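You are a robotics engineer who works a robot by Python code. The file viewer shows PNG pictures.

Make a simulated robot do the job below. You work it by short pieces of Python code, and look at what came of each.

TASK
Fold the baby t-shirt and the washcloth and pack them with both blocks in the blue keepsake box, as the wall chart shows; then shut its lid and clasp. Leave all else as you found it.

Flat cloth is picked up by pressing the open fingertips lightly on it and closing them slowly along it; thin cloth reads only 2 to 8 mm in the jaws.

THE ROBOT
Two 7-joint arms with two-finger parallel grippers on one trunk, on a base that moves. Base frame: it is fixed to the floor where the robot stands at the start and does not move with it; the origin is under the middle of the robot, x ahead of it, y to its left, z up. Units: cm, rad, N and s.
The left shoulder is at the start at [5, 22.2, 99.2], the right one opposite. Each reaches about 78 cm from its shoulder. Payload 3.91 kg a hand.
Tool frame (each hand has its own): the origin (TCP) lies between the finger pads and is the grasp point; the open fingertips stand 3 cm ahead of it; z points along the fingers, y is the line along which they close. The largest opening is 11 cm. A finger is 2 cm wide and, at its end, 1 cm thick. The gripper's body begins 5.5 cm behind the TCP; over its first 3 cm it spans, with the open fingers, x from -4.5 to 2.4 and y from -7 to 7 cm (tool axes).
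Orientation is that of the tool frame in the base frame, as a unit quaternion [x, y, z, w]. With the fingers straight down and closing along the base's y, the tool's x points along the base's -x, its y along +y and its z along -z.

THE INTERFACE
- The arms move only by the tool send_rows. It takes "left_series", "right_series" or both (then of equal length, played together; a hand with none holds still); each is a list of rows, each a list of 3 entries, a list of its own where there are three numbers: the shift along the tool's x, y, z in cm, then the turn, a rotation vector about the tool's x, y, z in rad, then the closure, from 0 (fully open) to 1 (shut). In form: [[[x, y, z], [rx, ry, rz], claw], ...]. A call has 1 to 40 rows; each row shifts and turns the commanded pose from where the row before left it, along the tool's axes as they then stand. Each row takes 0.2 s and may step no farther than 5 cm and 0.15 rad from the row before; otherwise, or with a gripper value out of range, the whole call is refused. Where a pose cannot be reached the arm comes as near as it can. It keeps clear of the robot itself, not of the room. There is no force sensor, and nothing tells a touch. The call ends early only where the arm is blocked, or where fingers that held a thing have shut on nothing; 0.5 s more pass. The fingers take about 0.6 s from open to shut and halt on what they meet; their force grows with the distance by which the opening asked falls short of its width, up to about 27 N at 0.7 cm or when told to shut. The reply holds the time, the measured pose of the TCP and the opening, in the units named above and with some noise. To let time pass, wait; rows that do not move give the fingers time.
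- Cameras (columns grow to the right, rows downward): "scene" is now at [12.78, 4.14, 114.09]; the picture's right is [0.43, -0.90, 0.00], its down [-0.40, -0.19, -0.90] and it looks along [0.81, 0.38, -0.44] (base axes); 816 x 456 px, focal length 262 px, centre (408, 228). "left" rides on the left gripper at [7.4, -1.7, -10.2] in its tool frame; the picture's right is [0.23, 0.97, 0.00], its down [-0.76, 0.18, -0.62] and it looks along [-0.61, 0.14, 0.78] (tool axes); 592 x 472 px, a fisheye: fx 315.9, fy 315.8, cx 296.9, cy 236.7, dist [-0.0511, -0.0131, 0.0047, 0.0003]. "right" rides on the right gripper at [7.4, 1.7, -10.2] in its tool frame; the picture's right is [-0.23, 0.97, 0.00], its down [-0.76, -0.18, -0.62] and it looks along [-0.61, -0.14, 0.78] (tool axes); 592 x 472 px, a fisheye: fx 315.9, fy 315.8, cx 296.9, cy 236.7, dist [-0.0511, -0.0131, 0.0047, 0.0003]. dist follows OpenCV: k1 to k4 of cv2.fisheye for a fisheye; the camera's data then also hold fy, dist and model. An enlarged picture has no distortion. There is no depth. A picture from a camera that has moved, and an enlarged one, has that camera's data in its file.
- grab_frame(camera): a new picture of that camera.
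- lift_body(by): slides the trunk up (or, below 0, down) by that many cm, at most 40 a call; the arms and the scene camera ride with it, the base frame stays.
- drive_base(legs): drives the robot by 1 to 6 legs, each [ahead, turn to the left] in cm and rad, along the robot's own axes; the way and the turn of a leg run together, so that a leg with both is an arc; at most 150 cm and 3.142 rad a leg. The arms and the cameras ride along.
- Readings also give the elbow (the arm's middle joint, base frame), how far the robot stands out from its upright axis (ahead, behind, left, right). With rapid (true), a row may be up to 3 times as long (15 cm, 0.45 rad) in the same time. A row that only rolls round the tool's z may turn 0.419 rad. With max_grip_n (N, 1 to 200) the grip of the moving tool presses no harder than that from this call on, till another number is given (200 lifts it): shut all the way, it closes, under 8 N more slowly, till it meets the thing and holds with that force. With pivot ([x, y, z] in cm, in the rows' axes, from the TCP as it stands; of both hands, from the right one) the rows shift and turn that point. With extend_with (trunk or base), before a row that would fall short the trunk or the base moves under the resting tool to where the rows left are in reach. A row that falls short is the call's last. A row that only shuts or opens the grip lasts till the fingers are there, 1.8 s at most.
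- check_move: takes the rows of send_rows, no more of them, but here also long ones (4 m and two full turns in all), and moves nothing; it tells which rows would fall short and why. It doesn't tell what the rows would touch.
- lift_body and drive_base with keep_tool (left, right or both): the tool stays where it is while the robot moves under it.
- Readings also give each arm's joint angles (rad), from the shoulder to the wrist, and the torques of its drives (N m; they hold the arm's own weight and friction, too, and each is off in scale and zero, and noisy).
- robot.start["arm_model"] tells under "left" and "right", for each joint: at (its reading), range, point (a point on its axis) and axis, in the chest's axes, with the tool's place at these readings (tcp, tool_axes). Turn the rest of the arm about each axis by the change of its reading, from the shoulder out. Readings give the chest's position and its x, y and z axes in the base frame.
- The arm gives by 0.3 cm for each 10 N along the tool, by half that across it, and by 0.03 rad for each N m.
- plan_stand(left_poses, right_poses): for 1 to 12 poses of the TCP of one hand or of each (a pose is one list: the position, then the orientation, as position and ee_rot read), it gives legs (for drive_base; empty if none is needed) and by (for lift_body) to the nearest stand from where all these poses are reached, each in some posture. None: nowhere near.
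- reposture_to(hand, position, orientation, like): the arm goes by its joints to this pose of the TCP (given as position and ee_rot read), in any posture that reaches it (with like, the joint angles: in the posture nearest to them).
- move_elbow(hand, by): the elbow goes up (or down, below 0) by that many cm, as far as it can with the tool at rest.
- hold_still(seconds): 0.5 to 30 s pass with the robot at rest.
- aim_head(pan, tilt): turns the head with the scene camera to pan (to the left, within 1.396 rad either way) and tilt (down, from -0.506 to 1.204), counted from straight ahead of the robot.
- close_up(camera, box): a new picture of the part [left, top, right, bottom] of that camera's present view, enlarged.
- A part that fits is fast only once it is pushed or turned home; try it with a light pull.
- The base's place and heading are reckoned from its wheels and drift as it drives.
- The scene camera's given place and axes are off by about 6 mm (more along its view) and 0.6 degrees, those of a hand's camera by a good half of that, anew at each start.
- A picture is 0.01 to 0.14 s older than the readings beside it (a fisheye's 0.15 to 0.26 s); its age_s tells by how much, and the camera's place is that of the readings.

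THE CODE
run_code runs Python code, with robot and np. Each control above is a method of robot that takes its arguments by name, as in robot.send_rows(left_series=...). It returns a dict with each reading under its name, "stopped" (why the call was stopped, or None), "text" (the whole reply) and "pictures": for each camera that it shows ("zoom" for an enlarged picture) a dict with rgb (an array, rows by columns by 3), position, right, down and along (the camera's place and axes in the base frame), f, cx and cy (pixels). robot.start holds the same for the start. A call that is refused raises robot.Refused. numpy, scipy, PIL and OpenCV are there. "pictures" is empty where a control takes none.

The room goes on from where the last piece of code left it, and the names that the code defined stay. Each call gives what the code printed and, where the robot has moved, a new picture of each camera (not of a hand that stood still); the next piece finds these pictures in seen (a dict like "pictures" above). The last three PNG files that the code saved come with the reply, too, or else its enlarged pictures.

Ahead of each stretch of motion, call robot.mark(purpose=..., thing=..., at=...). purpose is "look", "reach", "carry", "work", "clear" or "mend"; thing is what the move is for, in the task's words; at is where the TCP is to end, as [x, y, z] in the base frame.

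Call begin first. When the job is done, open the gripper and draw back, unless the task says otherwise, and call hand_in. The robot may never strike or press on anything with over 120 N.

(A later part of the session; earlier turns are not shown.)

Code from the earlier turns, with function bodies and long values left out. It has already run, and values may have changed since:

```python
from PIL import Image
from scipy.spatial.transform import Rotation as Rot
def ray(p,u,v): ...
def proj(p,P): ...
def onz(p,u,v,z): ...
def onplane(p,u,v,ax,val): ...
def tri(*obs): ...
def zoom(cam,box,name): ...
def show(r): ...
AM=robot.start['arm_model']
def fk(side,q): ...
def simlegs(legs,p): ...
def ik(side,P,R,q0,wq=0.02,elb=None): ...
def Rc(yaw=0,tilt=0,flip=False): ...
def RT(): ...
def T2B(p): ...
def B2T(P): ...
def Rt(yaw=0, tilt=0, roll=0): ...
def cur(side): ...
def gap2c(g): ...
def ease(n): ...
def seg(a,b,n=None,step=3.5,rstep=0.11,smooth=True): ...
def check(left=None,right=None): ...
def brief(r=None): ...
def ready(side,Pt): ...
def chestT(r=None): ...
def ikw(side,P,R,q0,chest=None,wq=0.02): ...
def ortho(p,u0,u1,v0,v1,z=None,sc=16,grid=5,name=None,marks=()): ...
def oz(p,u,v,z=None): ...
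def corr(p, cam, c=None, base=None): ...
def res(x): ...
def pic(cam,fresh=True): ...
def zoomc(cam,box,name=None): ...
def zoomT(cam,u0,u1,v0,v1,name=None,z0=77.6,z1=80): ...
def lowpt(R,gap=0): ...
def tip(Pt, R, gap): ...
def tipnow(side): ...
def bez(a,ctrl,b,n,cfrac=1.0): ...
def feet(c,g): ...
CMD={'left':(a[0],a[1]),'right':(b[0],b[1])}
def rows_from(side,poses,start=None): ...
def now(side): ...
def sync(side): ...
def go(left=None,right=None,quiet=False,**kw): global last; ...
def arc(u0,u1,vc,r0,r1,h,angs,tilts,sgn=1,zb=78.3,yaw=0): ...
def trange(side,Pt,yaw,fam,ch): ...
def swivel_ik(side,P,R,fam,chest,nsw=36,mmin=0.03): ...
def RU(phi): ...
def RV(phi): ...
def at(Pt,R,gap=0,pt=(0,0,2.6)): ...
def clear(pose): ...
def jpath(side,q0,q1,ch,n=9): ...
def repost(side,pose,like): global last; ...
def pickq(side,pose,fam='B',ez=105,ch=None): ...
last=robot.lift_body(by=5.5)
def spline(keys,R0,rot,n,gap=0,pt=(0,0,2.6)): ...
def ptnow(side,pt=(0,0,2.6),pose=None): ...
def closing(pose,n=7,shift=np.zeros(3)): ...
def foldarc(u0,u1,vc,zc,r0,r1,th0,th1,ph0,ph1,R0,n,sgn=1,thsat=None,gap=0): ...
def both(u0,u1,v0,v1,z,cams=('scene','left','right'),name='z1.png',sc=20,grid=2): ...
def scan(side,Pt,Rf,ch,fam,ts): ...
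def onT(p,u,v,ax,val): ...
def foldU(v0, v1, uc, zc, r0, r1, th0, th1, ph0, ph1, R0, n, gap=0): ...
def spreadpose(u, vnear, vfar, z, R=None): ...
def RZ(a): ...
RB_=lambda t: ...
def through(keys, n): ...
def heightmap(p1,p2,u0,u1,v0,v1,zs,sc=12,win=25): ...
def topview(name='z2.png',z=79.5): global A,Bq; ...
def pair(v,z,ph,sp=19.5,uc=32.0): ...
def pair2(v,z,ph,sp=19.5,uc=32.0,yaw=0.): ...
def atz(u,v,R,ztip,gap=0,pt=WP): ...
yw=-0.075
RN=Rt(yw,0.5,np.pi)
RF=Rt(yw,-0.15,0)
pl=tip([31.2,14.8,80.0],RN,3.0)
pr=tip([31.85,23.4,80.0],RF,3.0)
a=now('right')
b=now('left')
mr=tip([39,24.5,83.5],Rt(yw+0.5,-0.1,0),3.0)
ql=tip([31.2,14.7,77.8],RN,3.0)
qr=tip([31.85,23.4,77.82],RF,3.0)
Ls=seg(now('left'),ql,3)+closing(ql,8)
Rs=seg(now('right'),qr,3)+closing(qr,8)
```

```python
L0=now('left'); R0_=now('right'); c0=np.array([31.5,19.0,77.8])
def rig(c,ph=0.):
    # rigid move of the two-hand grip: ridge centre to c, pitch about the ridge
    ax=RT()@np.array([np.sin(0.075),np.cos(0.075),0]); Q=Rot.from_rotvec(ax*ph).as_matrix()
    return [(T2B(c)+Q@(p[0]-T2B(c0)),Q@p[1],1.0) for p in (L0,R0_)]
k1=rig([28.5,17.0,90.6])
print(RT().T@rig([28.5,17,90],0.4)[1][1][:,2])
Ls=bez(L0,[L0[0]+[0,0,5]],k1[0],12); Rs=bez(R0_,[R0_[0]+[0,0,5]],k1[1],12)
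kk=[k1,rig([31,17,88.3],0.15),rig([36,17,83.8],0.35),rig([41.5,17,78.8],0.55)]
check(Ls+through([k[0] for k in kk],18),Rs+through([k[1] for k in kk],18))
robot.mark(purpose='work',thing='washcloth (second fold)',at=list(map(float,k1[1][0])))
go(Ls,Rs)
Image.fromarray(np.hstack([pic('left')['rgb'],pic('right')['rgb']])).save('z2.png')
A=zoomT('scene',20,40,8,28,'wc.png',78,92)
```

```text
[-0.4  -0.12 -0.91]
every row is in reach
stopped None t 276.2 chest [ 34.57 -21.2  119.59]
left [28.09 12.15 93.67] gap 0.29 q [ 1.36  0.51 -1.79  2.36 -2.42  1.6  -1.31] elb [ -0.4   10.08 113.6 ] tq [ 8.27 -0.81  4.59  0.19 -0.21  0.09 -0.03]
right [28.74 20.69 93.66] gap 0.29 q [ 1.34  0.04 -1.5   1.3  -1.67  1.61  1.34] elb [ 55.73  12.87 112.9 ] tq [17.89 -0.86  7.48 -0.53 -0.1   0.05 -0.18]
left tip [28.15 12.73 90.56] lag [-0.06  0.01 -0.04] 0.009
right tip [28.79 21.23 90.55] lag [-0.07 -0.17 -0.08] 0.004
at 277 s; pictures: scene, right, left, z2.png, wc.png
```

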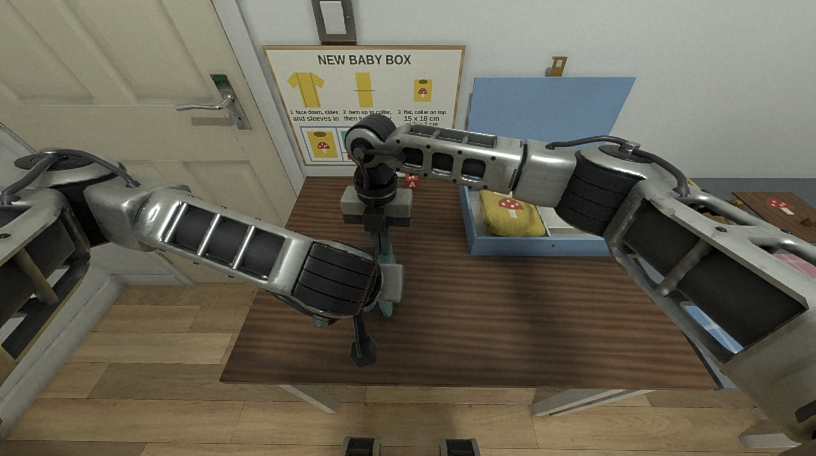

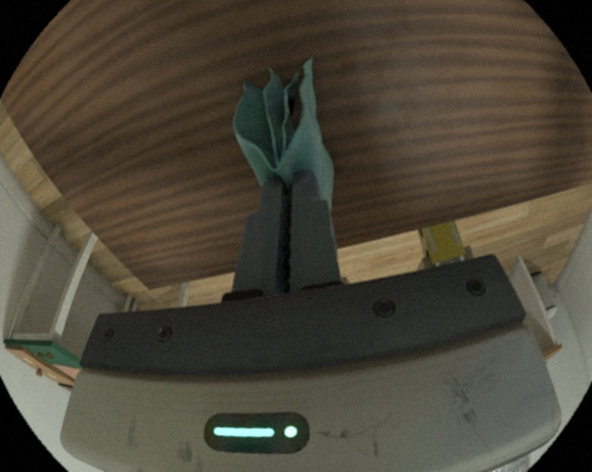

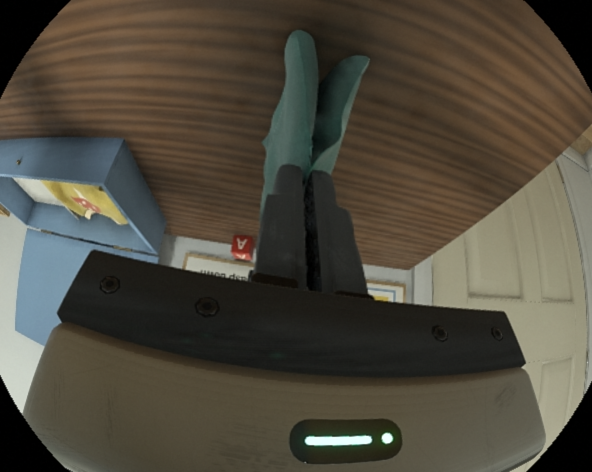

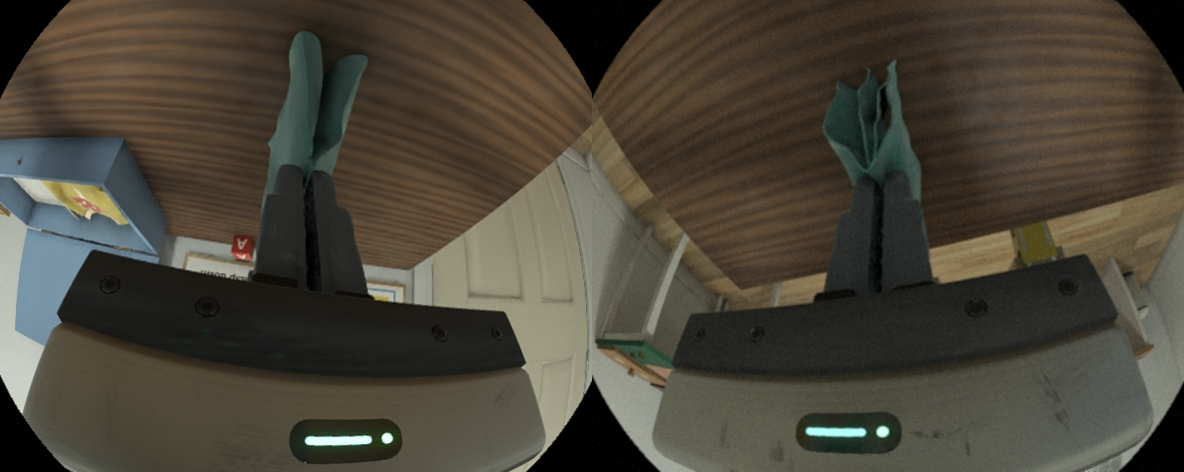

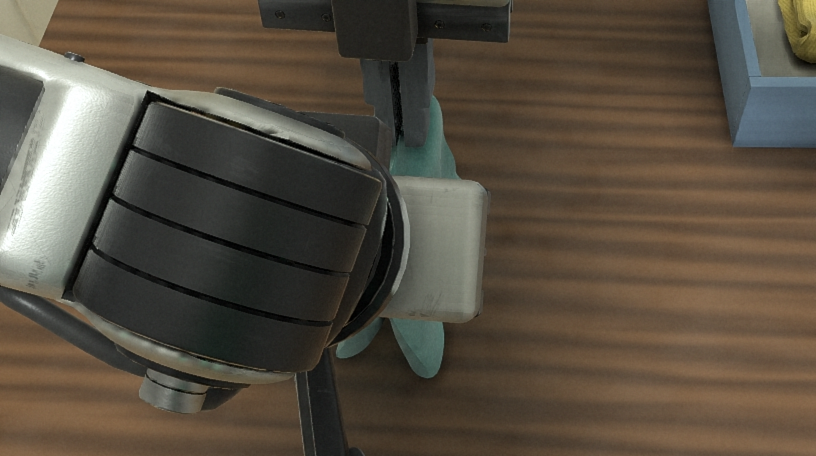

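```python
kk=[k1,rig([32,17,88.3],0.12),rig([36.8,17,85.2],0.3),rig([40.8,17,81.6],0.48),rig([43,17,79.0],0.58)]
Ls=through([k[0] for k in kk],20); Rs=through([k[1] for k in kk],20)
print(clear(Ls[-1]),clear(Rs[-1]))
check(Ls,Rs)
robot.mark(purpose='work',thing='washcloth (second fold)',at=list(map(float,Rs[-1][0])))
go(Ls,Rs)
Image.fromarray(np.hstack([pic('left')['rgb'],pic('right')['rgb']])).save('z2.png')
A=zoomT('scene',26,50,8,28,'wc.png',78,82)
```

```text
(np.float64(78.4), np.float64(80.8)) (np.float64(78.5), np.float64(82.0))
left hand would fall short: row 19 (row 19: the arm would meet the robot's body; short by 0.5 cm and 0.017 rad; the last pose is in reach with the trunk moved by -5.0 cm; with extend_with the robot looks for a place from which the rows are in reach)
stopped None t 282.0 chest [ 34.56 -21.2  119.61]
left [43.61 12.07 82.4 ] gap 0.25 q [ 1.15 -0.41 -2.06  1.29 -2.27  1.8  -1.48] elb [ 25.76   7.75 108.  ] tq [ 6.97 -4.12  4.05 -0.37 -0.27  0.51  0.03]
right [44.55 20.54 82.03] gap 0.29 q [ 0.9   0.71 -1.34  1.56 -1.54  1.03  0.68] elb [ 74.67   2.92 105.2 ] tq [15.72  1.25  7.32  0.77  0.24 -0.43 -0.17]
left tip [42.02 12.75 79.75] lag [-0.75  0.06  0.81] 0.028
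right tip [42.92 21.21 79.4 ] lag [-0.47 -0.19  0.42] 0.014
clock: 282.0
left_position: [90.82, -7.75, 82.4]
left_ee_rot: [-0.522, 0.775, 0.355, 0.025]
left_finger_gap: 0.25
left_joint angles: [1.154, -0.408, -2.056, 1.286, -2.271, 1.799, -1.477]
left_joint torques: [6.97, -4.12, 4.05, -0.37, -0.27, 0.51, 0.03]
left_elbow: [72.5, -9.0, 108.0]
left hand out of reach, approached as far as the arm can: row 19 (row 19: the arm would meet the robot's body; short by 0.5 cm and 0.017 rad)
right_position: [93.17, 0.44, 82.03]
right_ee_rot: [0.741, 0.607, -0.227, -0.176]
right_finger_gap: 0.29
right_joint angles: [0.902, 0.709, -1.342, 1.56, -1.539, 1.033, 0.67
at 282 s; pictures: scene, right, left, z2.png, wc.png
```

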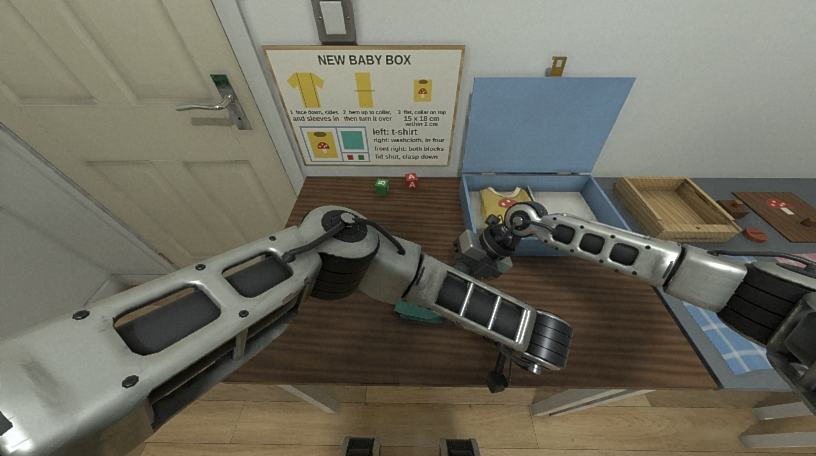

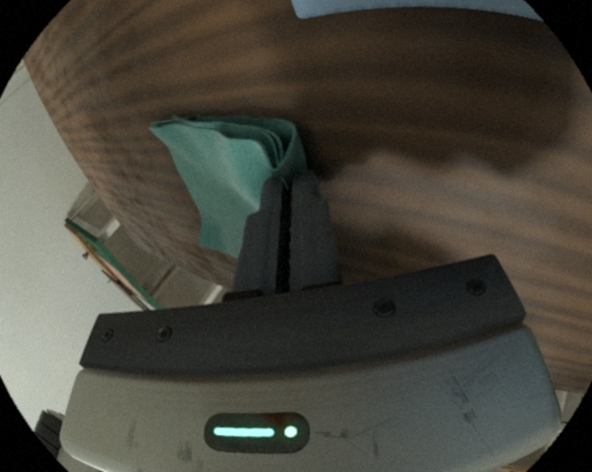

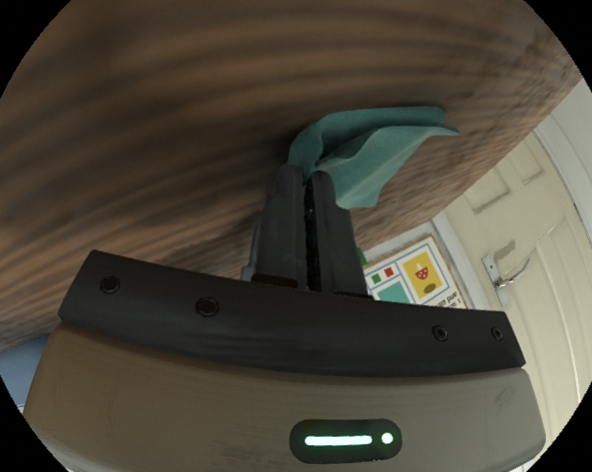

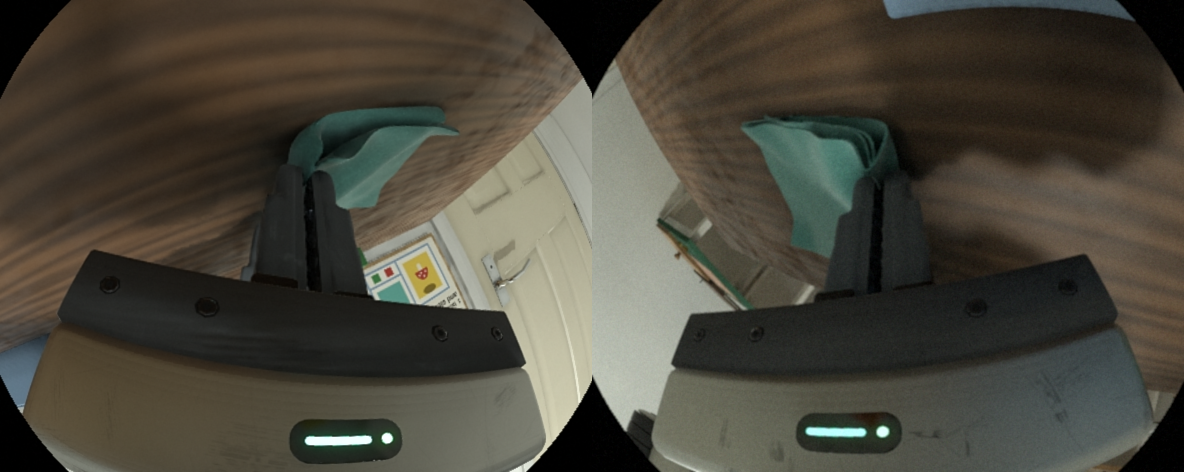

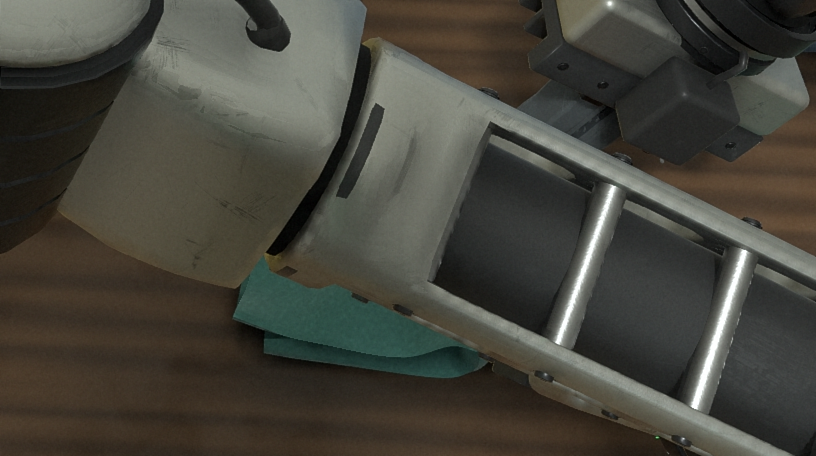

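```python
sync('left'); sync('right')
def ok(left=None,right=None):
    r=check(left,right); return 'every row is in reach' in r['text'] and 'short' not in r['text']
a=now('left'); b=now('right'); T_=RT()
a1=(a[0]+T_@[0,-0.3,0.1],a[1],gap2c(2.0)); b1=(b[0]+T_@[0.3,0,0.1],b[1],gap2c(2.0))
a2=(a[0]+T_@[-0.6,-3.5,2.0],a[1],gap2c(2.0)); b2=(b[0]+T_@[3.0,0,1.5],b[1],gap2c(2.4))
a3=tip([33,7,88],Rt(-0.075,0.5,np.pi),2.0); a4=tip([14,10,92],Rt(-0.075,0.4,np.pi),2.0)
b3=tip([44,20,85],Rt(-0.075,0.0,0),3.0)
Ls=seg(a,a1,3,smooth=False)+[a1]+through([a1,a2,a3,a4],17)
Rs=seg(b,b1,3,smooth=False)+[b1]+through([b1,b2,b3],17)
good=ok(Ls,Rs)
if good:
    robot.mark(purpose='clear',thing='washcloth',at=list(map(float,Rs[-1][0])))
    go(Ls,Rs)
    A=zoomT('scene',26,50,6,28,'wc.png',78,82)
    both(26,50,6,28,78.5,cams=('scene','right'),name='z1.png',sc=22)
```

```text
left hand would fall short: row 16, 17, 18, 19, 20, 21 (row 16: joint 4 at its end (1 is at the shoulder); short by 2.5 cm and 0.017 rad; the last pose is in reach with the trunk moved by -20.0 cm; with extend_with the robot looks for a place from which the rows are in reach)
at 282 s; pictures: scene
```

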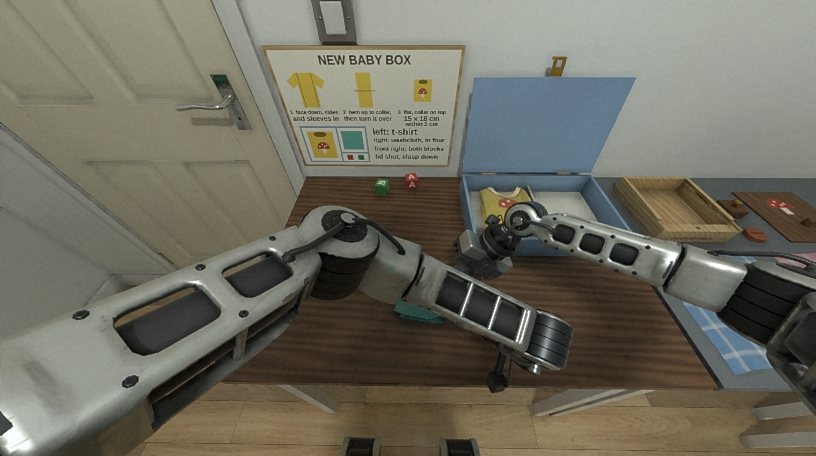

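```python
a3=tip([33,10,88],Rt(-0.075,0.4,np.pi),2.0); a4=tip([16,15,94],Rt(-0.075,0.1,np.pi),2.0)
Ls=seg(a,a1,3,smooth=False)+[a1]+through([a1,a2,a3,a4],17)
good=ok(Ls,Rs)
if good:
    robot.mark(purpose='clear',thing='washcloth',at=list(map(float,Rs[-1][0])))
    go(Ls,Rs)
    A=zoomT('scene',26,50,6,28,'wc.png',78,82)
    both(26,50,6,28,78.5,cams=('scene','right'),name='z1.png',sc=22)
```

```text
every row is in reach
stopped None t 286.7 chest [ 34.57 -21.19 119.53]
left [16.07 15.74 97.02] gap 1.98 q [ 1.66  0.93 -1.81  2.18 -1.71  1.36 -1.96] elb [-10.35   3.   120.8 ] tq [ 7.92 -0.82  4.92 -1.5  -0.23  0.    0.08]
right [44.01 20.06 87.98] gap 2.88 q [ 1.21  0.54 -1.54  1.76 -1.91  1.49  1.3 ] elb [ 70.33   8.77 110.2 ] tq [15.8   0.55  7.5   0.44  0.05 -0.06 -0.18]
left tip [16.02 15.04 93.94] lag [ 0.02  0.05 -0.06] 0.005
right tip [44.02 20.06 84.98] lag [ 0.01  0.06 -0.02] 0.004
at 287 s; pictures: scene, right, left, wc.png, z1.png
```

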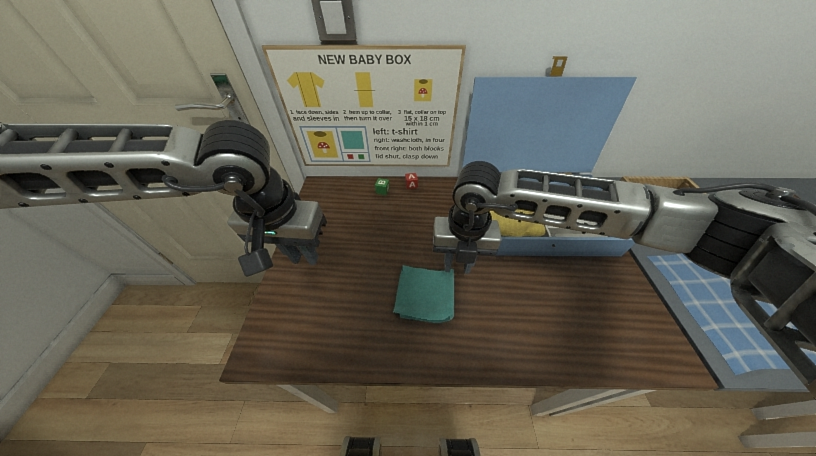

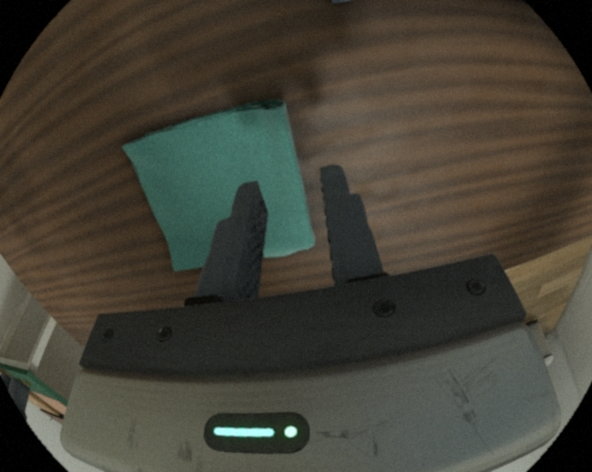

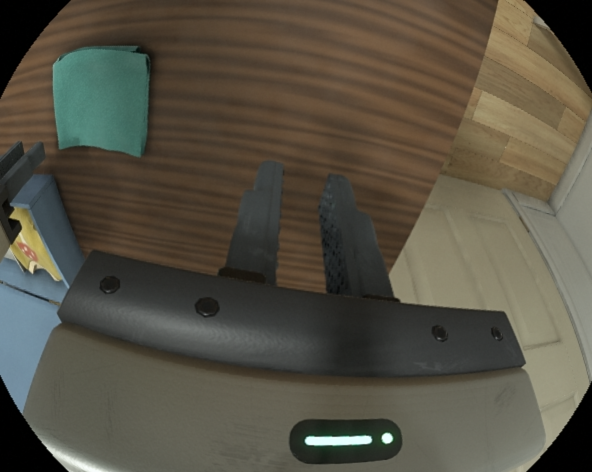

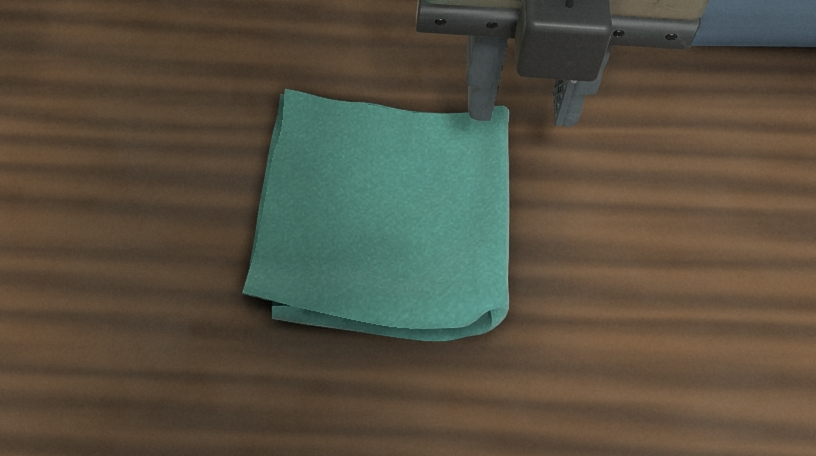

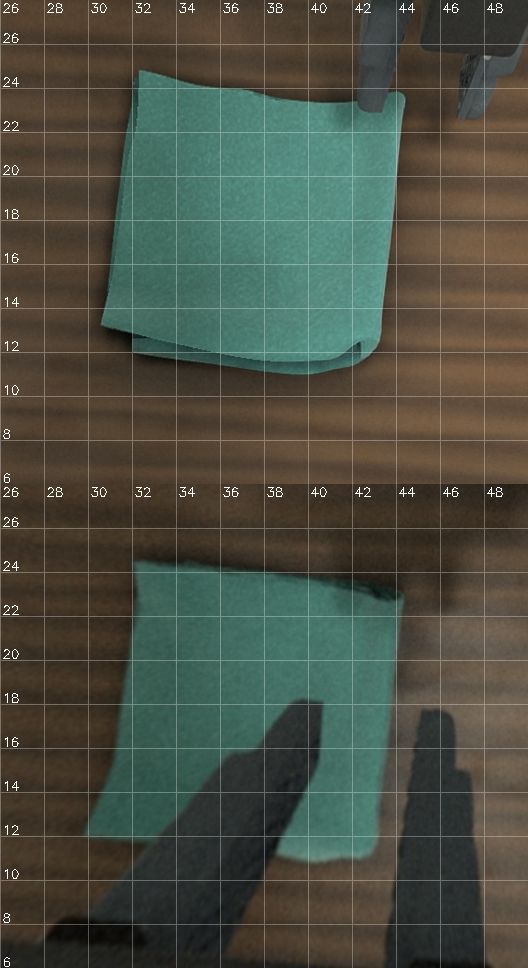

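```python
print(last['text'])
print(last.keys())
Z=zoomT('scene',20,41,48,60,'z1.png',78,83)
Zl=None
p=pic('left'); print(proj(p,T2B([[25.5,53,80],[35.3,55.5,80]])))
p=pic('right'); print(proj(p,T2B([[25.5,53,80],[35.3,55.5,80]])))
zoomc('scene',[200,330,640,456],'z2.png');
```

```text
clock: 286.7
left_position: [64.29, 0.51, 97.02]
left_ee_rot: [-0.614, 0.788, 0.029, 0.038]
left_finger_gap: 1.98
left_joint angles: [1.663, 0.93, -1.81, 2.182, -1.712, 1.365, -1.955]
left_joint torques: [7.92, -0.82, 4.92, -1.5, -0.23, 0.0, 0.08]
left_elbow: [36.1, -7.6, 120.8]
right_position: [92.56, 0.06, 87.98]
right_ee_rot: [0.787, 0.617, 0.001, 0.001]
right_finger_gap: 2.88
right_joint angles: [1.21, 0.539, -1.536, 1.759, -1.906, 1.485, 1.304]
right_joint torques: [15.8, 0.55, 7.5, 0.44, 0.05, -0.06, -0.18]
right_elbow: [116.6, -15.5, 110.2]
left joints allow a turn about the tool's z of: [1.047, -4.887]
right joints allow a turn about the tool's z of: [1.745, -4.363]
trunk travel left (down, up): [-43.8, 4.5]
robot x, y, heading: [76.11, -39.12, 1.403]
stands out: [51.0, 29.0, 51.0, 42.0]
chest position: [76.31, -39.01, 119.53]
chest axes: [[0.1663, 0.9861, 0.0], [-0.9861, 0.1663, 0.0001], [0.0001, 0.0, 1.0]]
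head pan, tilt: [0.0, 0.85]
dict_keys(['stopped', 'text', 'clock', 'left_position', 'left_ee_rot', 'left_finger_gap', 'left_joint angles', 'left_joint torques', 'left_elbow', 'right_position', 'right_ee_rot', 'right_finger_gap', 'right_joint angles', 'right_joint torques', 'right_elbow', "left joints allow a turn about the tool's z of", "right joints allow a turn about the tool's z of", 'trunk travel left (down, up)', 'robot x, y, heading', 'stands out', 'chest position', 'chest axes', 'head pan, tilt', 'pictures'])
[[212.07 317.56]
 [160.65 315.62]]
[[ -10.68  -45.8 ]
 [  58.65 -132.88]]
at 287 s; pictures: z1.png, z2.png
```

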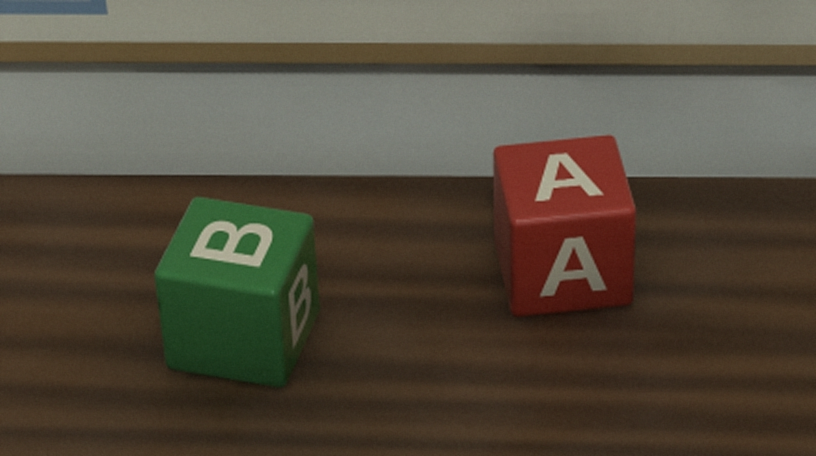

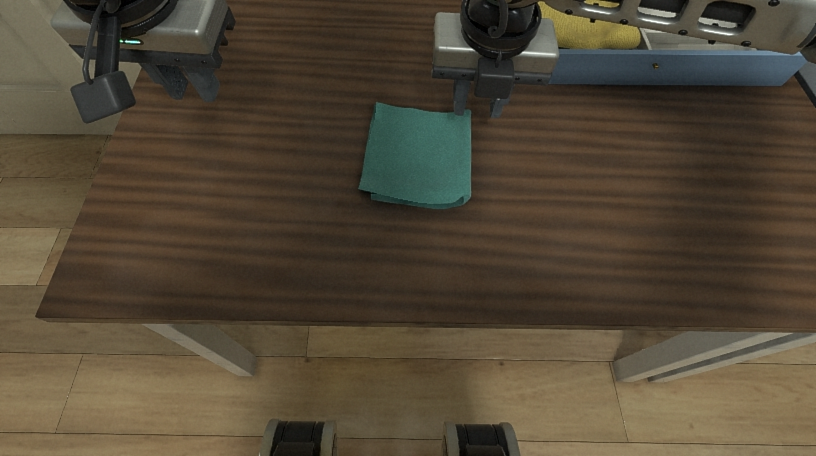

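```python
for nm,bot,top in (('green',[(166,371),(287,388),(321,312)],[(154,272),(275,293),(316,212),(191,196)]),('red',[(510,317),(634,306)],[(511,222),(637,210),(615,133),(493,145)])):
    b=np.array([oz(Z,*x,78.0) for x in bot]); t=np.array([oz(Z,*x,81.5) for x in top])
    print(nm,b[:,:2],t[:,:2],t.mean(0),[round(np.degrees(np.arctan2(*(t[(i+1)%4]-t[i])[1::-1])),1) for i in range(4)],[round(np.linalg.norm(t[(i+1)%4]-t[i]),2) for i in range(4)])
S=pic('scene'); print(oz(S,360,437,12),oz(S,460,437,12),oz(S,342,445,12),oz(S,478,445,12))
```

```text
green [[23.4  50.92]
 [26.77 50.24]
 [27.51 53.41]] [[23.43 50.9 ]
 [26.7  50.05]
 [27.59 53.43]
 [24.14 54.11]] [25.46 52.12 81.5 ] [np.float64(-14.5), np.float64(75.4), np.float64(168.9), np.float64(-102.4)] [np.float64(3.38), np.float64(3.49), np.float64(3.52), np.float64(3.29)]
red [[32.81 53.21]
 [36.28 53.7 ]] [[32.88 53.02]
 [36.28 53.54]
 [35.72 56.93]
 [32.33 56.38]] [34.3  54.97 81.5 ] [np.float64(8.7), np.float64(99.5), np.float64(-170.8), np.float64(-80.7)] [np.float64(3.44), np.float64(3.44), np.float64(3.43), np.float64(3.41)]
[16.29 -4.71 12.  ] [52.02 -4.3  12.  ] [10.23 -6.98 12.  ] [58.08 -6.43 12.  ]
at 287 s; pictures: none, as the robot has not moved
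```

```python
def stand(turn=0.,dz=0.,dv=0.):
    cp,cR=chestT(); Q=Rot.from_euler('z',turn).as_matrix()
    return cp+np.array([0,0,dz])+RT()@[0,dv,0],Q@cR
def tmin(side,Pt,Rf,ch,fam='A',ts=np.arange(-0.2,1.3,0.05)):
    ok_=[]
    for t in ts:
        o=swivel_ik(side,*at(Pt,Rf(t),0,(0,0,3))[:2],fam,ch,36)
        if o and max(x[1][3] for x in o)>0.35: ok_.append(t)
    return (round(float(min(ok_)),2),round(float(max(ok_)),2)) if ok_ else None
RW=lambda t: RU(t)@Rt(-np.pi/2,0,0)
for turn,dz in ((0,0),(0,-10),(0,-18),(0.6,0),(0.6,-10),(0.7,0),(0.7,-10),(0.7,-15),(0.8,-10)):
    ch=stand(turn,dz)
    print(turn,dz,'lay end',tmin('right',[77.6,38.8,79],RW,ch),'start',tmin('right',[77.6,48.5,89],RW,ch),
      'green',tmin('right',[25.45,52.15,78.6],lambda t:Rt(-0.218,t),ch),'red',tmin('right',[34.3,55,78.6],lambda t:Rt(0.157,t),ch),'put',tmin('right',[80.5,32.3,78.8],lambda t:Rt(0,t),ch))
print(robot.start.keys()); print(robot.start['stands out'],robot.start['chest position'])
```

```text
0 0 lay end (0.2, 1.25) start (0.55, 1.25) green None red None put (-0.05, 1.25)
0 -10 lay end (0.05, 1.25) start (0.5, 1.25) green None red None put (-0.15, 1.25)
0 -18 lay end (0.05, 1.25) start (0.5, 1.25) green None red (0.9, 1.25) put (-0.2, 1.25)
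0.6 0 lay end (-0.2, 0.1) start (0.15, 0.35) green (0.45, 1.25) red (0.35, 0.9) put (-0.2, -0.15)
0.6 -10 lay end (-0.2, -0.15) start (0.1, 0.25) green (0.25, 1.25) red (0.2, 0.95) put None
0.7 0 lay end (-0.2, -0.05) start (0.1, 0.15) green (0.3, 1.25) red (0.25, 0.85) put None
0.7 -10 lay end None start (0.05, 0.1) green (0.15, 1.25) red (0.1, 0.95) put None
0.7 -15 lay end None start (0.1, 0.15) green (0.1, 1.25) red (0.1, 1.0) put None
0.8 -10 lay end None start (0.05, 0.05) green (0.05, 1.25) red (0.05, 0.9) put None
dict_keys(['stopped', 'text', 'clock', 'left_position', 'left_ee_rot', 'left_finger_gap', 'left_joint angles', 'left_joint torques', 'left_elbow', 'right_position', 'right_ee_rot', 'right_finger_gap', 'right_joint angles', 'right_joint torques', 'right_elbow', 'trunk travel left (down, up)', 'robot x, y, heading', 'stands out', 'chest position', 'chest axes', 'head pan, tilt', 'pictures', 'arm_model'])
[45.0, 29.0, 50.0, 29.0] [0.0, -0.0, 99.23]
at 287 s; pictures: none, as the robot has not moved
```

```python
S0=pic('scene'); K0=zoomc('scene',[320,400,500,456],'z1.png')
robot.mark(purpose='look',thing='keepsake box and the room at the table edge',at=list(map(float,CMD['right'][0])))
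last=robot.aim_head(pan=-0.55,tilt=1.15)
S1=pic('scene'); Image.fromarray(S1['rgb']).resize((1224,684),Image.LANCZOS).save('z2.png'); print(B2T(S1['position']))
```

```text
[ 37.4  -12.12 129.55]
at 288 s; pictures: scene, z1.png, z2.png
```

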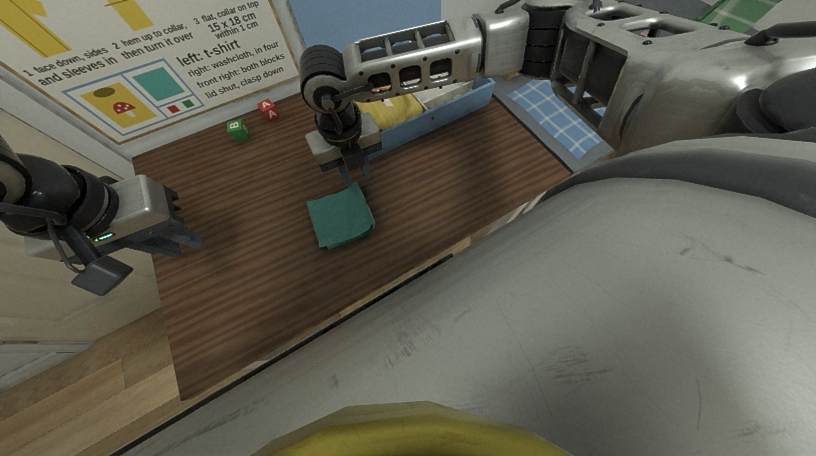

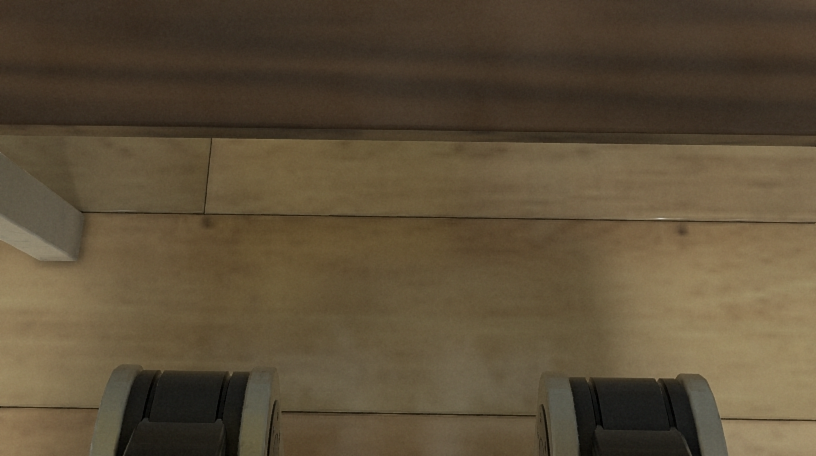

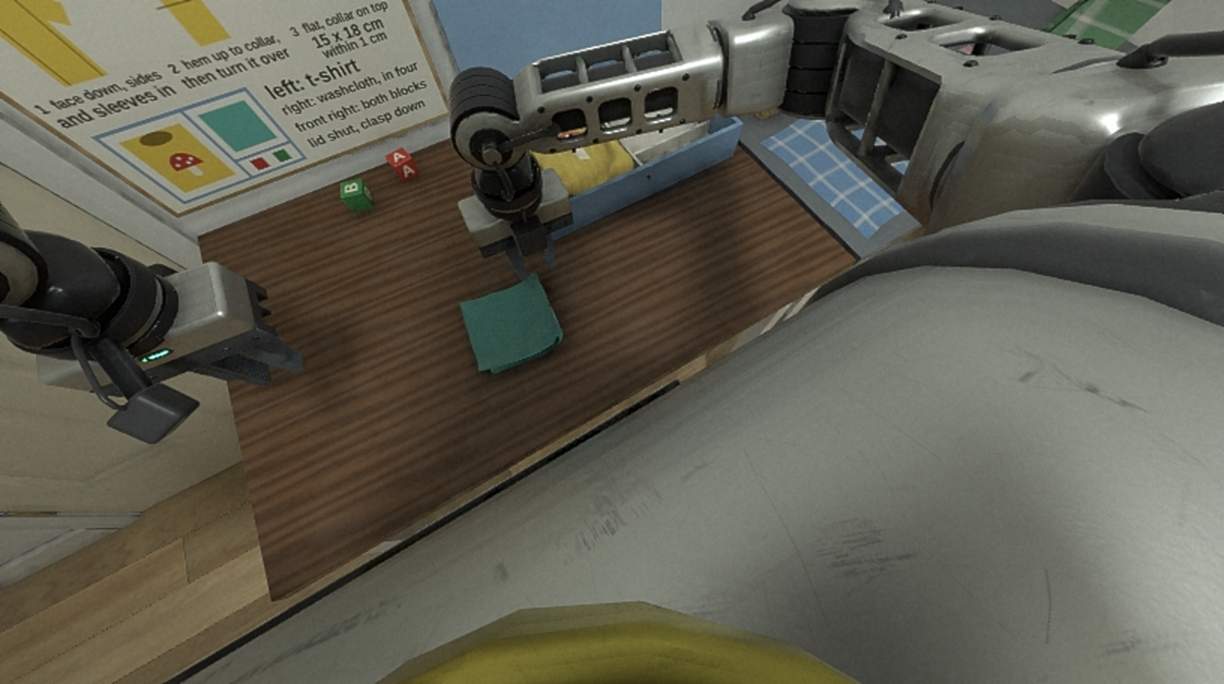

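```python
for i,box in enumerate(([0,0,400,40],[0,0,592,20])):
    p=zoomc('left',box,'z%d.png'%(i+1)); print(B2T(p['position']),RT().T@p['along'],p['f'],p['rgb'].shape)
    globals()['ZL%d'%i]=p
p=zoomc('right',[0,200,120,472],'z3.png'); print(B2T(p['position']),RT().T@p['along'],p['f'],p['rgb'].shape)
```

```text
[ 17.45   7.46 105.92] [-0.08  0.69 -0.72] 227.5 (592, 592, 3)
[ 17.45   7.46 105.92] [-0.08  0.69 -0.72] 138.0 (592, 592, 3)
[46.4  27.26 98.01] [-0.18 -0.6  -0.78] 253.1 (592, 592, 3)
at 288 s; pictures: z1.png, z2.png, z3.png
```

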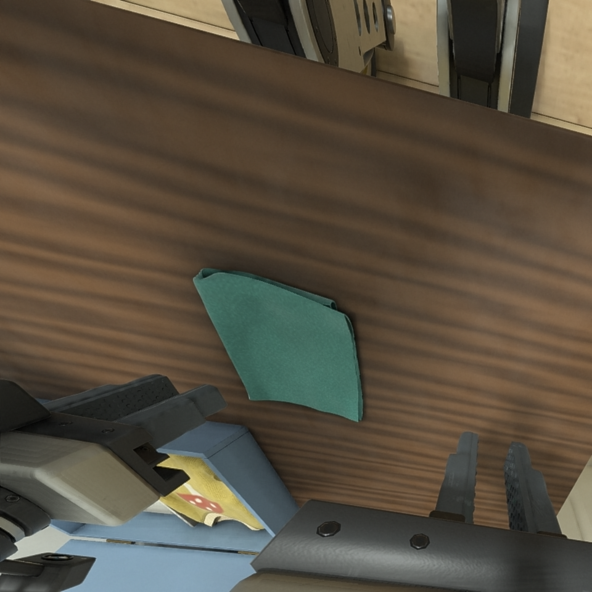

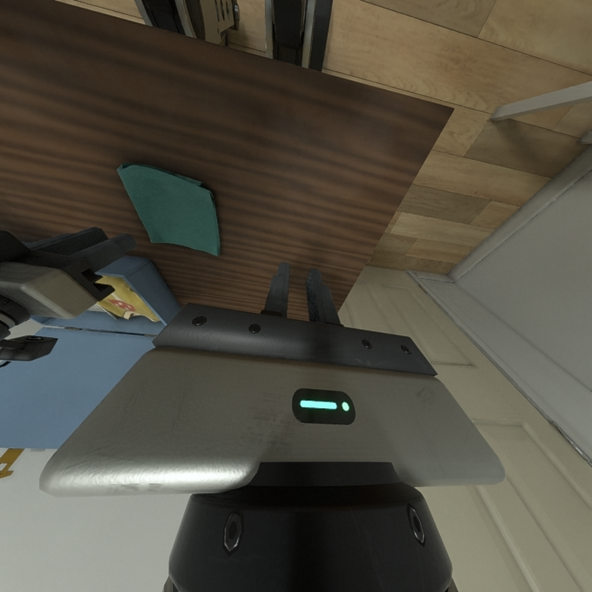

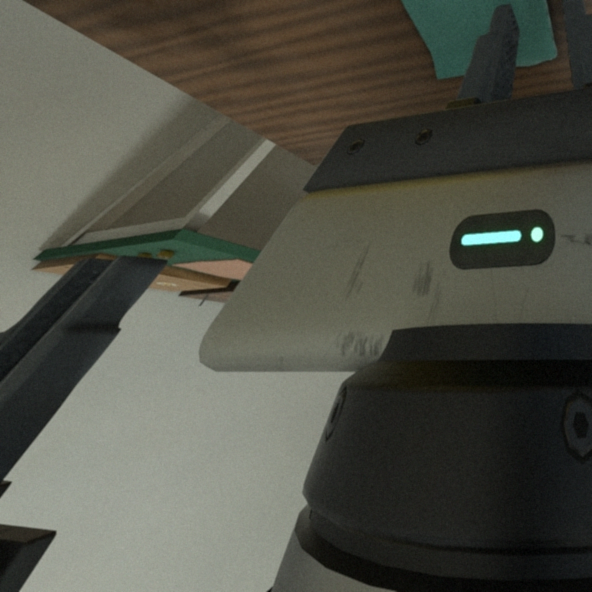

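```python
p=zoomc('left',[150,0,400,6],'z1.png'); print(p['f'],p['cx'],p['cy'],ZL0['cx'],ZL0['cy'])
Image.fromarray(ZL0['rgb'][0:150,200:592]).resize((1176,450),Image.LANCZOS).save('z2.png')
for a_,b_ in (((477,79),(175,421)),((268,45),(640,430))):
    X,e=tri((ZL0,*a_),(K0,*b_)); print(B2T(X),e)
```

```text
509.1 358.9 825.5 487.7 487.7
[22.34 -8.39 52.2 ] [0.04, 0.04]
[46.68 -7.88 51.  ] [0.73, 0.73]
at 288 s; pictures: z1.png, z2.png
```

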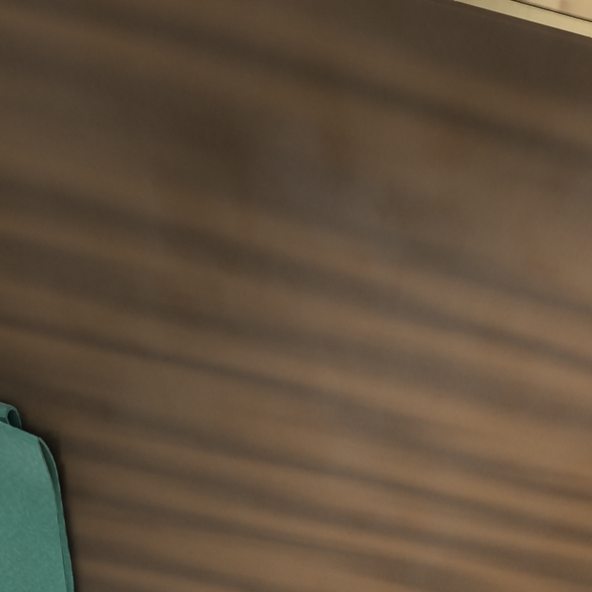

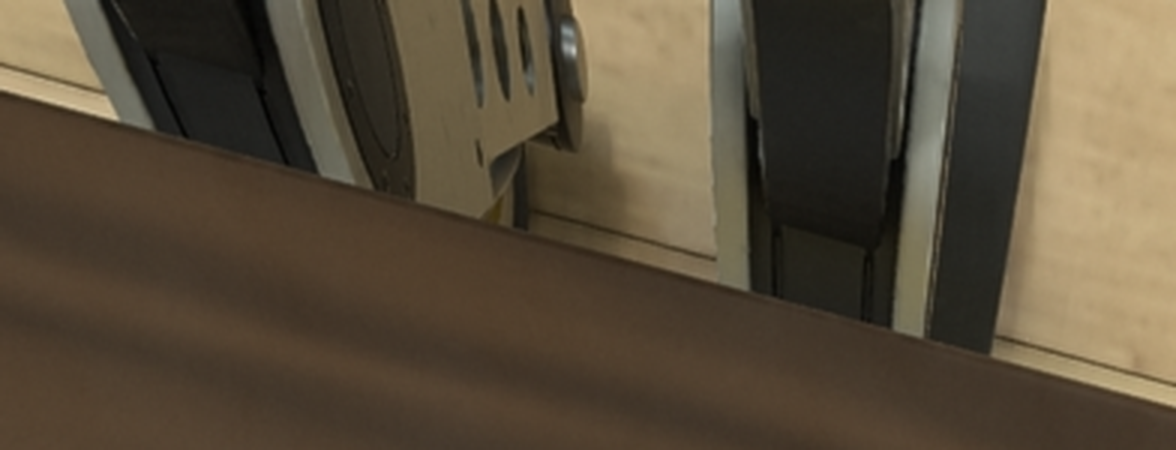

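```python
def swivel_ik(side,P,R,fam,chest,nsw=36,mmin=0.03):
    cp,cR=chest; Pc=cR.T@(P-cp); Rc_=cR.T@R; W=Pc-19.0*Rc_[:,2]
    sg=1 if side=='left' else -1; S=np.array([5,22.22*sg,0.]); d=W-S; L=np.linalg.norm(d)
    l1=np.hypot(29.76,2); l2=np.hypot(28.8,2)
    if L>l1+l2-0.25 or L<5: return []
    q4=np.pi-np.arccos((l1*l1+l2*l2-L*L)/(2*l1*l2))+np.arctan(2/29.76)+np.arctan(2/28.8)
    lo,hi=np.array(AM[side]['range']).T
    if q4>hi[3]-.02: return []
    _,_,pts0,_=fk(side,[0,0,0,q4,0,0,0]); w0=pts0[5]-S
    R0=Rot.align_vectors([d],[w0])[0]; out=[]; Rz0=fk(side,np.zeros(7))[1]
    wr=lambda x:(x+np.pi)%(2*np.pi)-np.pi
    for ph in np.linspace(-np.pi,np.pi,nsw,endpoint=False):
        Ru=Rot.from_rotvec(d/L*ph)*R0
        e=Ru.as_euler('YXZ')
        Rw=((Ru*Rot.from_euler('y',-q4)).inv()*Rot.from_matrix(Rc_@Rz0.T)).as_euler('ZYZ')
        for q1,q2,q3 in ((-e[0],sg*e[1],sg*e[2]),(wr(-e[0]+np.pi),np.pi-sg*e[1],wr(sg*e[2]+np.pi))):
          for a5,a6,a7 in [(Rw[0],Rw[1],Rw[2]),(Rw[0]+np.pi,-Rw[1],Rw[2]+np.pi)]:
            q=np.array([q1,q2,q3,q4,wr(sg*a5),-a6,wr(sg*a7)])
            if (q[5]>0)!=(fam=='A'): continue
            m=np.min(np.minimum(q-lo,hi-q))
            el=B2T(cp+cR@(S+Ru.apply(pts0[3]-S)))
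            if m>mmin and (el[2]>87 or el[1]<-8): out.append((m,q,el))
    return out
for turn in (0.5,0.6):
    ch=stand(turn,-10)
    for nm,ps in (('put',at([80.5,32.3,78.8],Rt(0,0.3),0,(0,0,3))),('put',at([74.5,32.3,78.8],Rt(0,0.3),0,(0,0,3))),('green',at([25.45,52.15,78.6],Rt(-0.218,0.35),0,(0,0,3))),('red',at([34.3,55,78.6],Rt(0.157,0.3),0,(0,0,3)))):
        o=swivel_ik('right',ps[0],ps[1],'A',ch,36); o=sorted(o,key=lambda x:x[2][2])
        print(turn,nm,len(o))
        for x in o[::max(1,len(o)//5)]: print('   ',x[1].round(2),x[2].round(0))
```

```text
0.5 put 41
    [-0.19  0.7   1.04  1.58 -2.47  1.76 -0.29] [71.  1. 88.]
    [ 2.51  2.24 -2.16  1.58 -2.09  1.47 -0.05] [77. -3. 95.]
    [ 1.92  2.05 -2.04  1.58 -1.76  1.12  0.09] [ 81.  -3. 104.]
    [ 0.72  1.95 -1.44  1.58 -1.23  0.62  0.04] [ 79.   2. 117.]
    [-0.1   2.08 -1.06  1.58 -0.36  0.35 -0.53] [ 74.   9. 122.]
    [-0.49  2.2  -0.99  1.58  0.57  0.37 -1.25] [ 69.  13. 123.]
0.5 put 41
    [-0.21  0.66  0.92  1.76 -2.46  1.78 -0.1 ] [70.  0. 87.]
    [ 0.96  0.21  1.52  1.76  2.44  1.77 -1.3 ] [47. 19. 93.]
    [ 2.11  2.07 -2.16  1.76 -1.92  1.22  0.29] [ 80.  -2. 102.]
    [ 0.81  1.93 -1.42  1.76 -1.53  0.69  0.39] [ 80.   2. 116.]
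    [-0.87  2.51 -0.93  1.76  1.38  0.53 -1.74] [ 59.  19. 124.]
    [-0.59  2.34 -0.88  1.76  0.9   0.28 -1.45] [ 66.  15. 125.]
0.5 green 0
0.5 red 25
    [1.18 0.12 0.42 0.46 2.78 1.32 0.06] [ 42.  20. 100.]
    [ 1.23  0.37 -0.79  0.46 -2.38  1.27  0.33] [ 47.  22. 102.]
    [ 1.33 -0.01  1.26  0.46  1.98  1.18 -0.09] [ 39.  20. 103.]
    [ 1.43  0.43 -1.72  0.46 -1.56  1.08  0.41] [ 48.  23. 105.]
    [ 1.51  0.02  2.12  0.46  1.12  0.99 -0.09] [ 39.  21. 107.]
0.6 put 42
    [-0.25  0.65  1.24  1.58 -2.51  1.79 -0.38] [69.  2. 88.]
    [ 0.87  0.52  1.65  1.58  2.49  1.78 -1.37] [53. 20. 93.]
    [ 2.1   2.26 -1.98  1.58 -1.9   1.29 -0.01] [ 78.  -3. 100.]
    [ 1.29  2.1  -1.81  1.58 -1.43  0.79  0.04] [ 79.   0. 113.]
    [ 0.53  2.06 -1.51  1.58 -0.84  0.45 -0.23] [ 76.   6. 120.]
    [-0.41  2.17 -1.21  1.58  0.79  0.44 -1.46] [ 67.  16. 123.]
0.6 put 39
    [-0.41  0.64  1.09  1.77 -2.37  1.74 -0.09] [71. -0. 88.]
    [ 2.43  2.37 -2.07  1.77 -2.14  1.52  0.08] [75. -2. 94.]
    [ 1.28  0.37  1.77  1.77  2.15  1.54 -1.58] [ 46.  24. 101.]
    [ 1.15  2.07 -1.71  1.77 -1.57  0.74  0.33] [ 79.   1. 114.]
    [ 0.32  2.09 -1.32  1.77 -1.07  0.34  0.13] [ 74.   8. 122.]
    [ 2.61  0.84  2.06  1.77  1.1   0.36 -1.66] [ 63.  17. 125.]
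0.6 green 24
    [1.08 0.02 0.3  0.65 2.68 1.42 0.62] [36. 19. 97.]
    [ 1.14  0.33 -0.71  0.65 -2.66  1.42  0.95] [42. 22. 99.]
    [ 1.24  0.4  -1.07  0.65 -2.34  1.35  1.05] [ 43.  23. 101.]
    [ 1.35  0.43 -1.45  0.65 -2.03  1.26  1.11] [ 43.  24. 104.]
    [ 1.47  0.42 -1.83  0.65 -1.71  1.15  1.15] [ 43.  24. 106.]
    [ 1.58  0.37 -2.21  0.65 -1.38  1.04  1.15] [ 42.  24. 109.]
0.6 red 24
    [ 1.    0.43 -0.21  0.75 -2.8   1.45  0.27] [46. 22. 97.]
    [ 1.06  0.55 -0.57  0.75 -2.5   1.39  0.38] [49. 23. 98.]
    [ 1.16  0.64 -0.95  0.75 -2.19  1.3   0.47] [ 50.  24. 101.]
    [ 1.31  0.69 -1.37  0.75 -1.89  1.18  0.53] [ 51.  25. 104.]
    [ 1.47  0.69 -1.79  0.75 -1.57  1.06  0.56] [ 51.  25. 107.]
    [ 1.61  0.63 -2.21  0.75 -1.23  0.93  0.53] [ 49.  25. 109.]
at 288 s; pictures: none, as the robot has not moved
```

```python
robot.mark(purpose='reach',thing='washcloth',at=list(map(float,CMD['right'][0])))
last=robot.lift_body(by=-10,keep_tool='right'); sync('left'); sync('right'); brief(); print(last['text'][-420:])
last=robot.aim_head(pan=-0.55,tilt=0.66)
A=zoomT('scene',26,50,6,28,'wc.png',78,82)
both(26,50,6,28,78.8,cams=('scene','right'),name='z1.png',sc=22)
print(tipnow('left'),tipnow('right'))
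```

```text
stopped None t 290.2 chest [ 34.57 -21.2  109.36]
left [16.1  15.76 87.07] gap 1.98 q [ 1.69  0.93 -1.84  2.18 -1.7   1.35 -1.95] elb [-10.27   3.11 111.2 ] tq [ 8.04 -1.41  5.07 -1.51 -0.2  -0.02  0.03]
right [44.02 20.1  88.02] gap 2.88 q [ 1.38  0.56 -1.42  1.85 -1.71  1.66  1.34] elb [ 70.87   9.78 104.7 ] tq [16.06 -0.28  7.66 -0.51  0.05  0.18 -0.12]
1, 0.56, -1.419, 1.848, -1.714, 1.663, 1.342]
right_joint torques: [16.06, -0.28, 7.66, -0.51, 0.05, 0.18, -0.12]
right_elbow: [117.3, -14.6, 104.7]
trunk travel left (down, up): [-33.8, 14.5]
robot x, y, heading: [76.11, -39.12, 1.403]
stands out: [51.0, 29.0, 51.0, 42.0]
chest position: [76.3, -39.02, 109.36]
chest axes: [[0.1663, 0.9861, 0.0], [-0.9861, 0.1663, 0.0], [0.0, 0.0, 1.0]]
head pan, tilt: [-0.548, 1.15]
[16.05 15.06 83.94] [44.03 20.1  84.98]
at 292 s; pictures: scene, left, wc.png, z1.png
```

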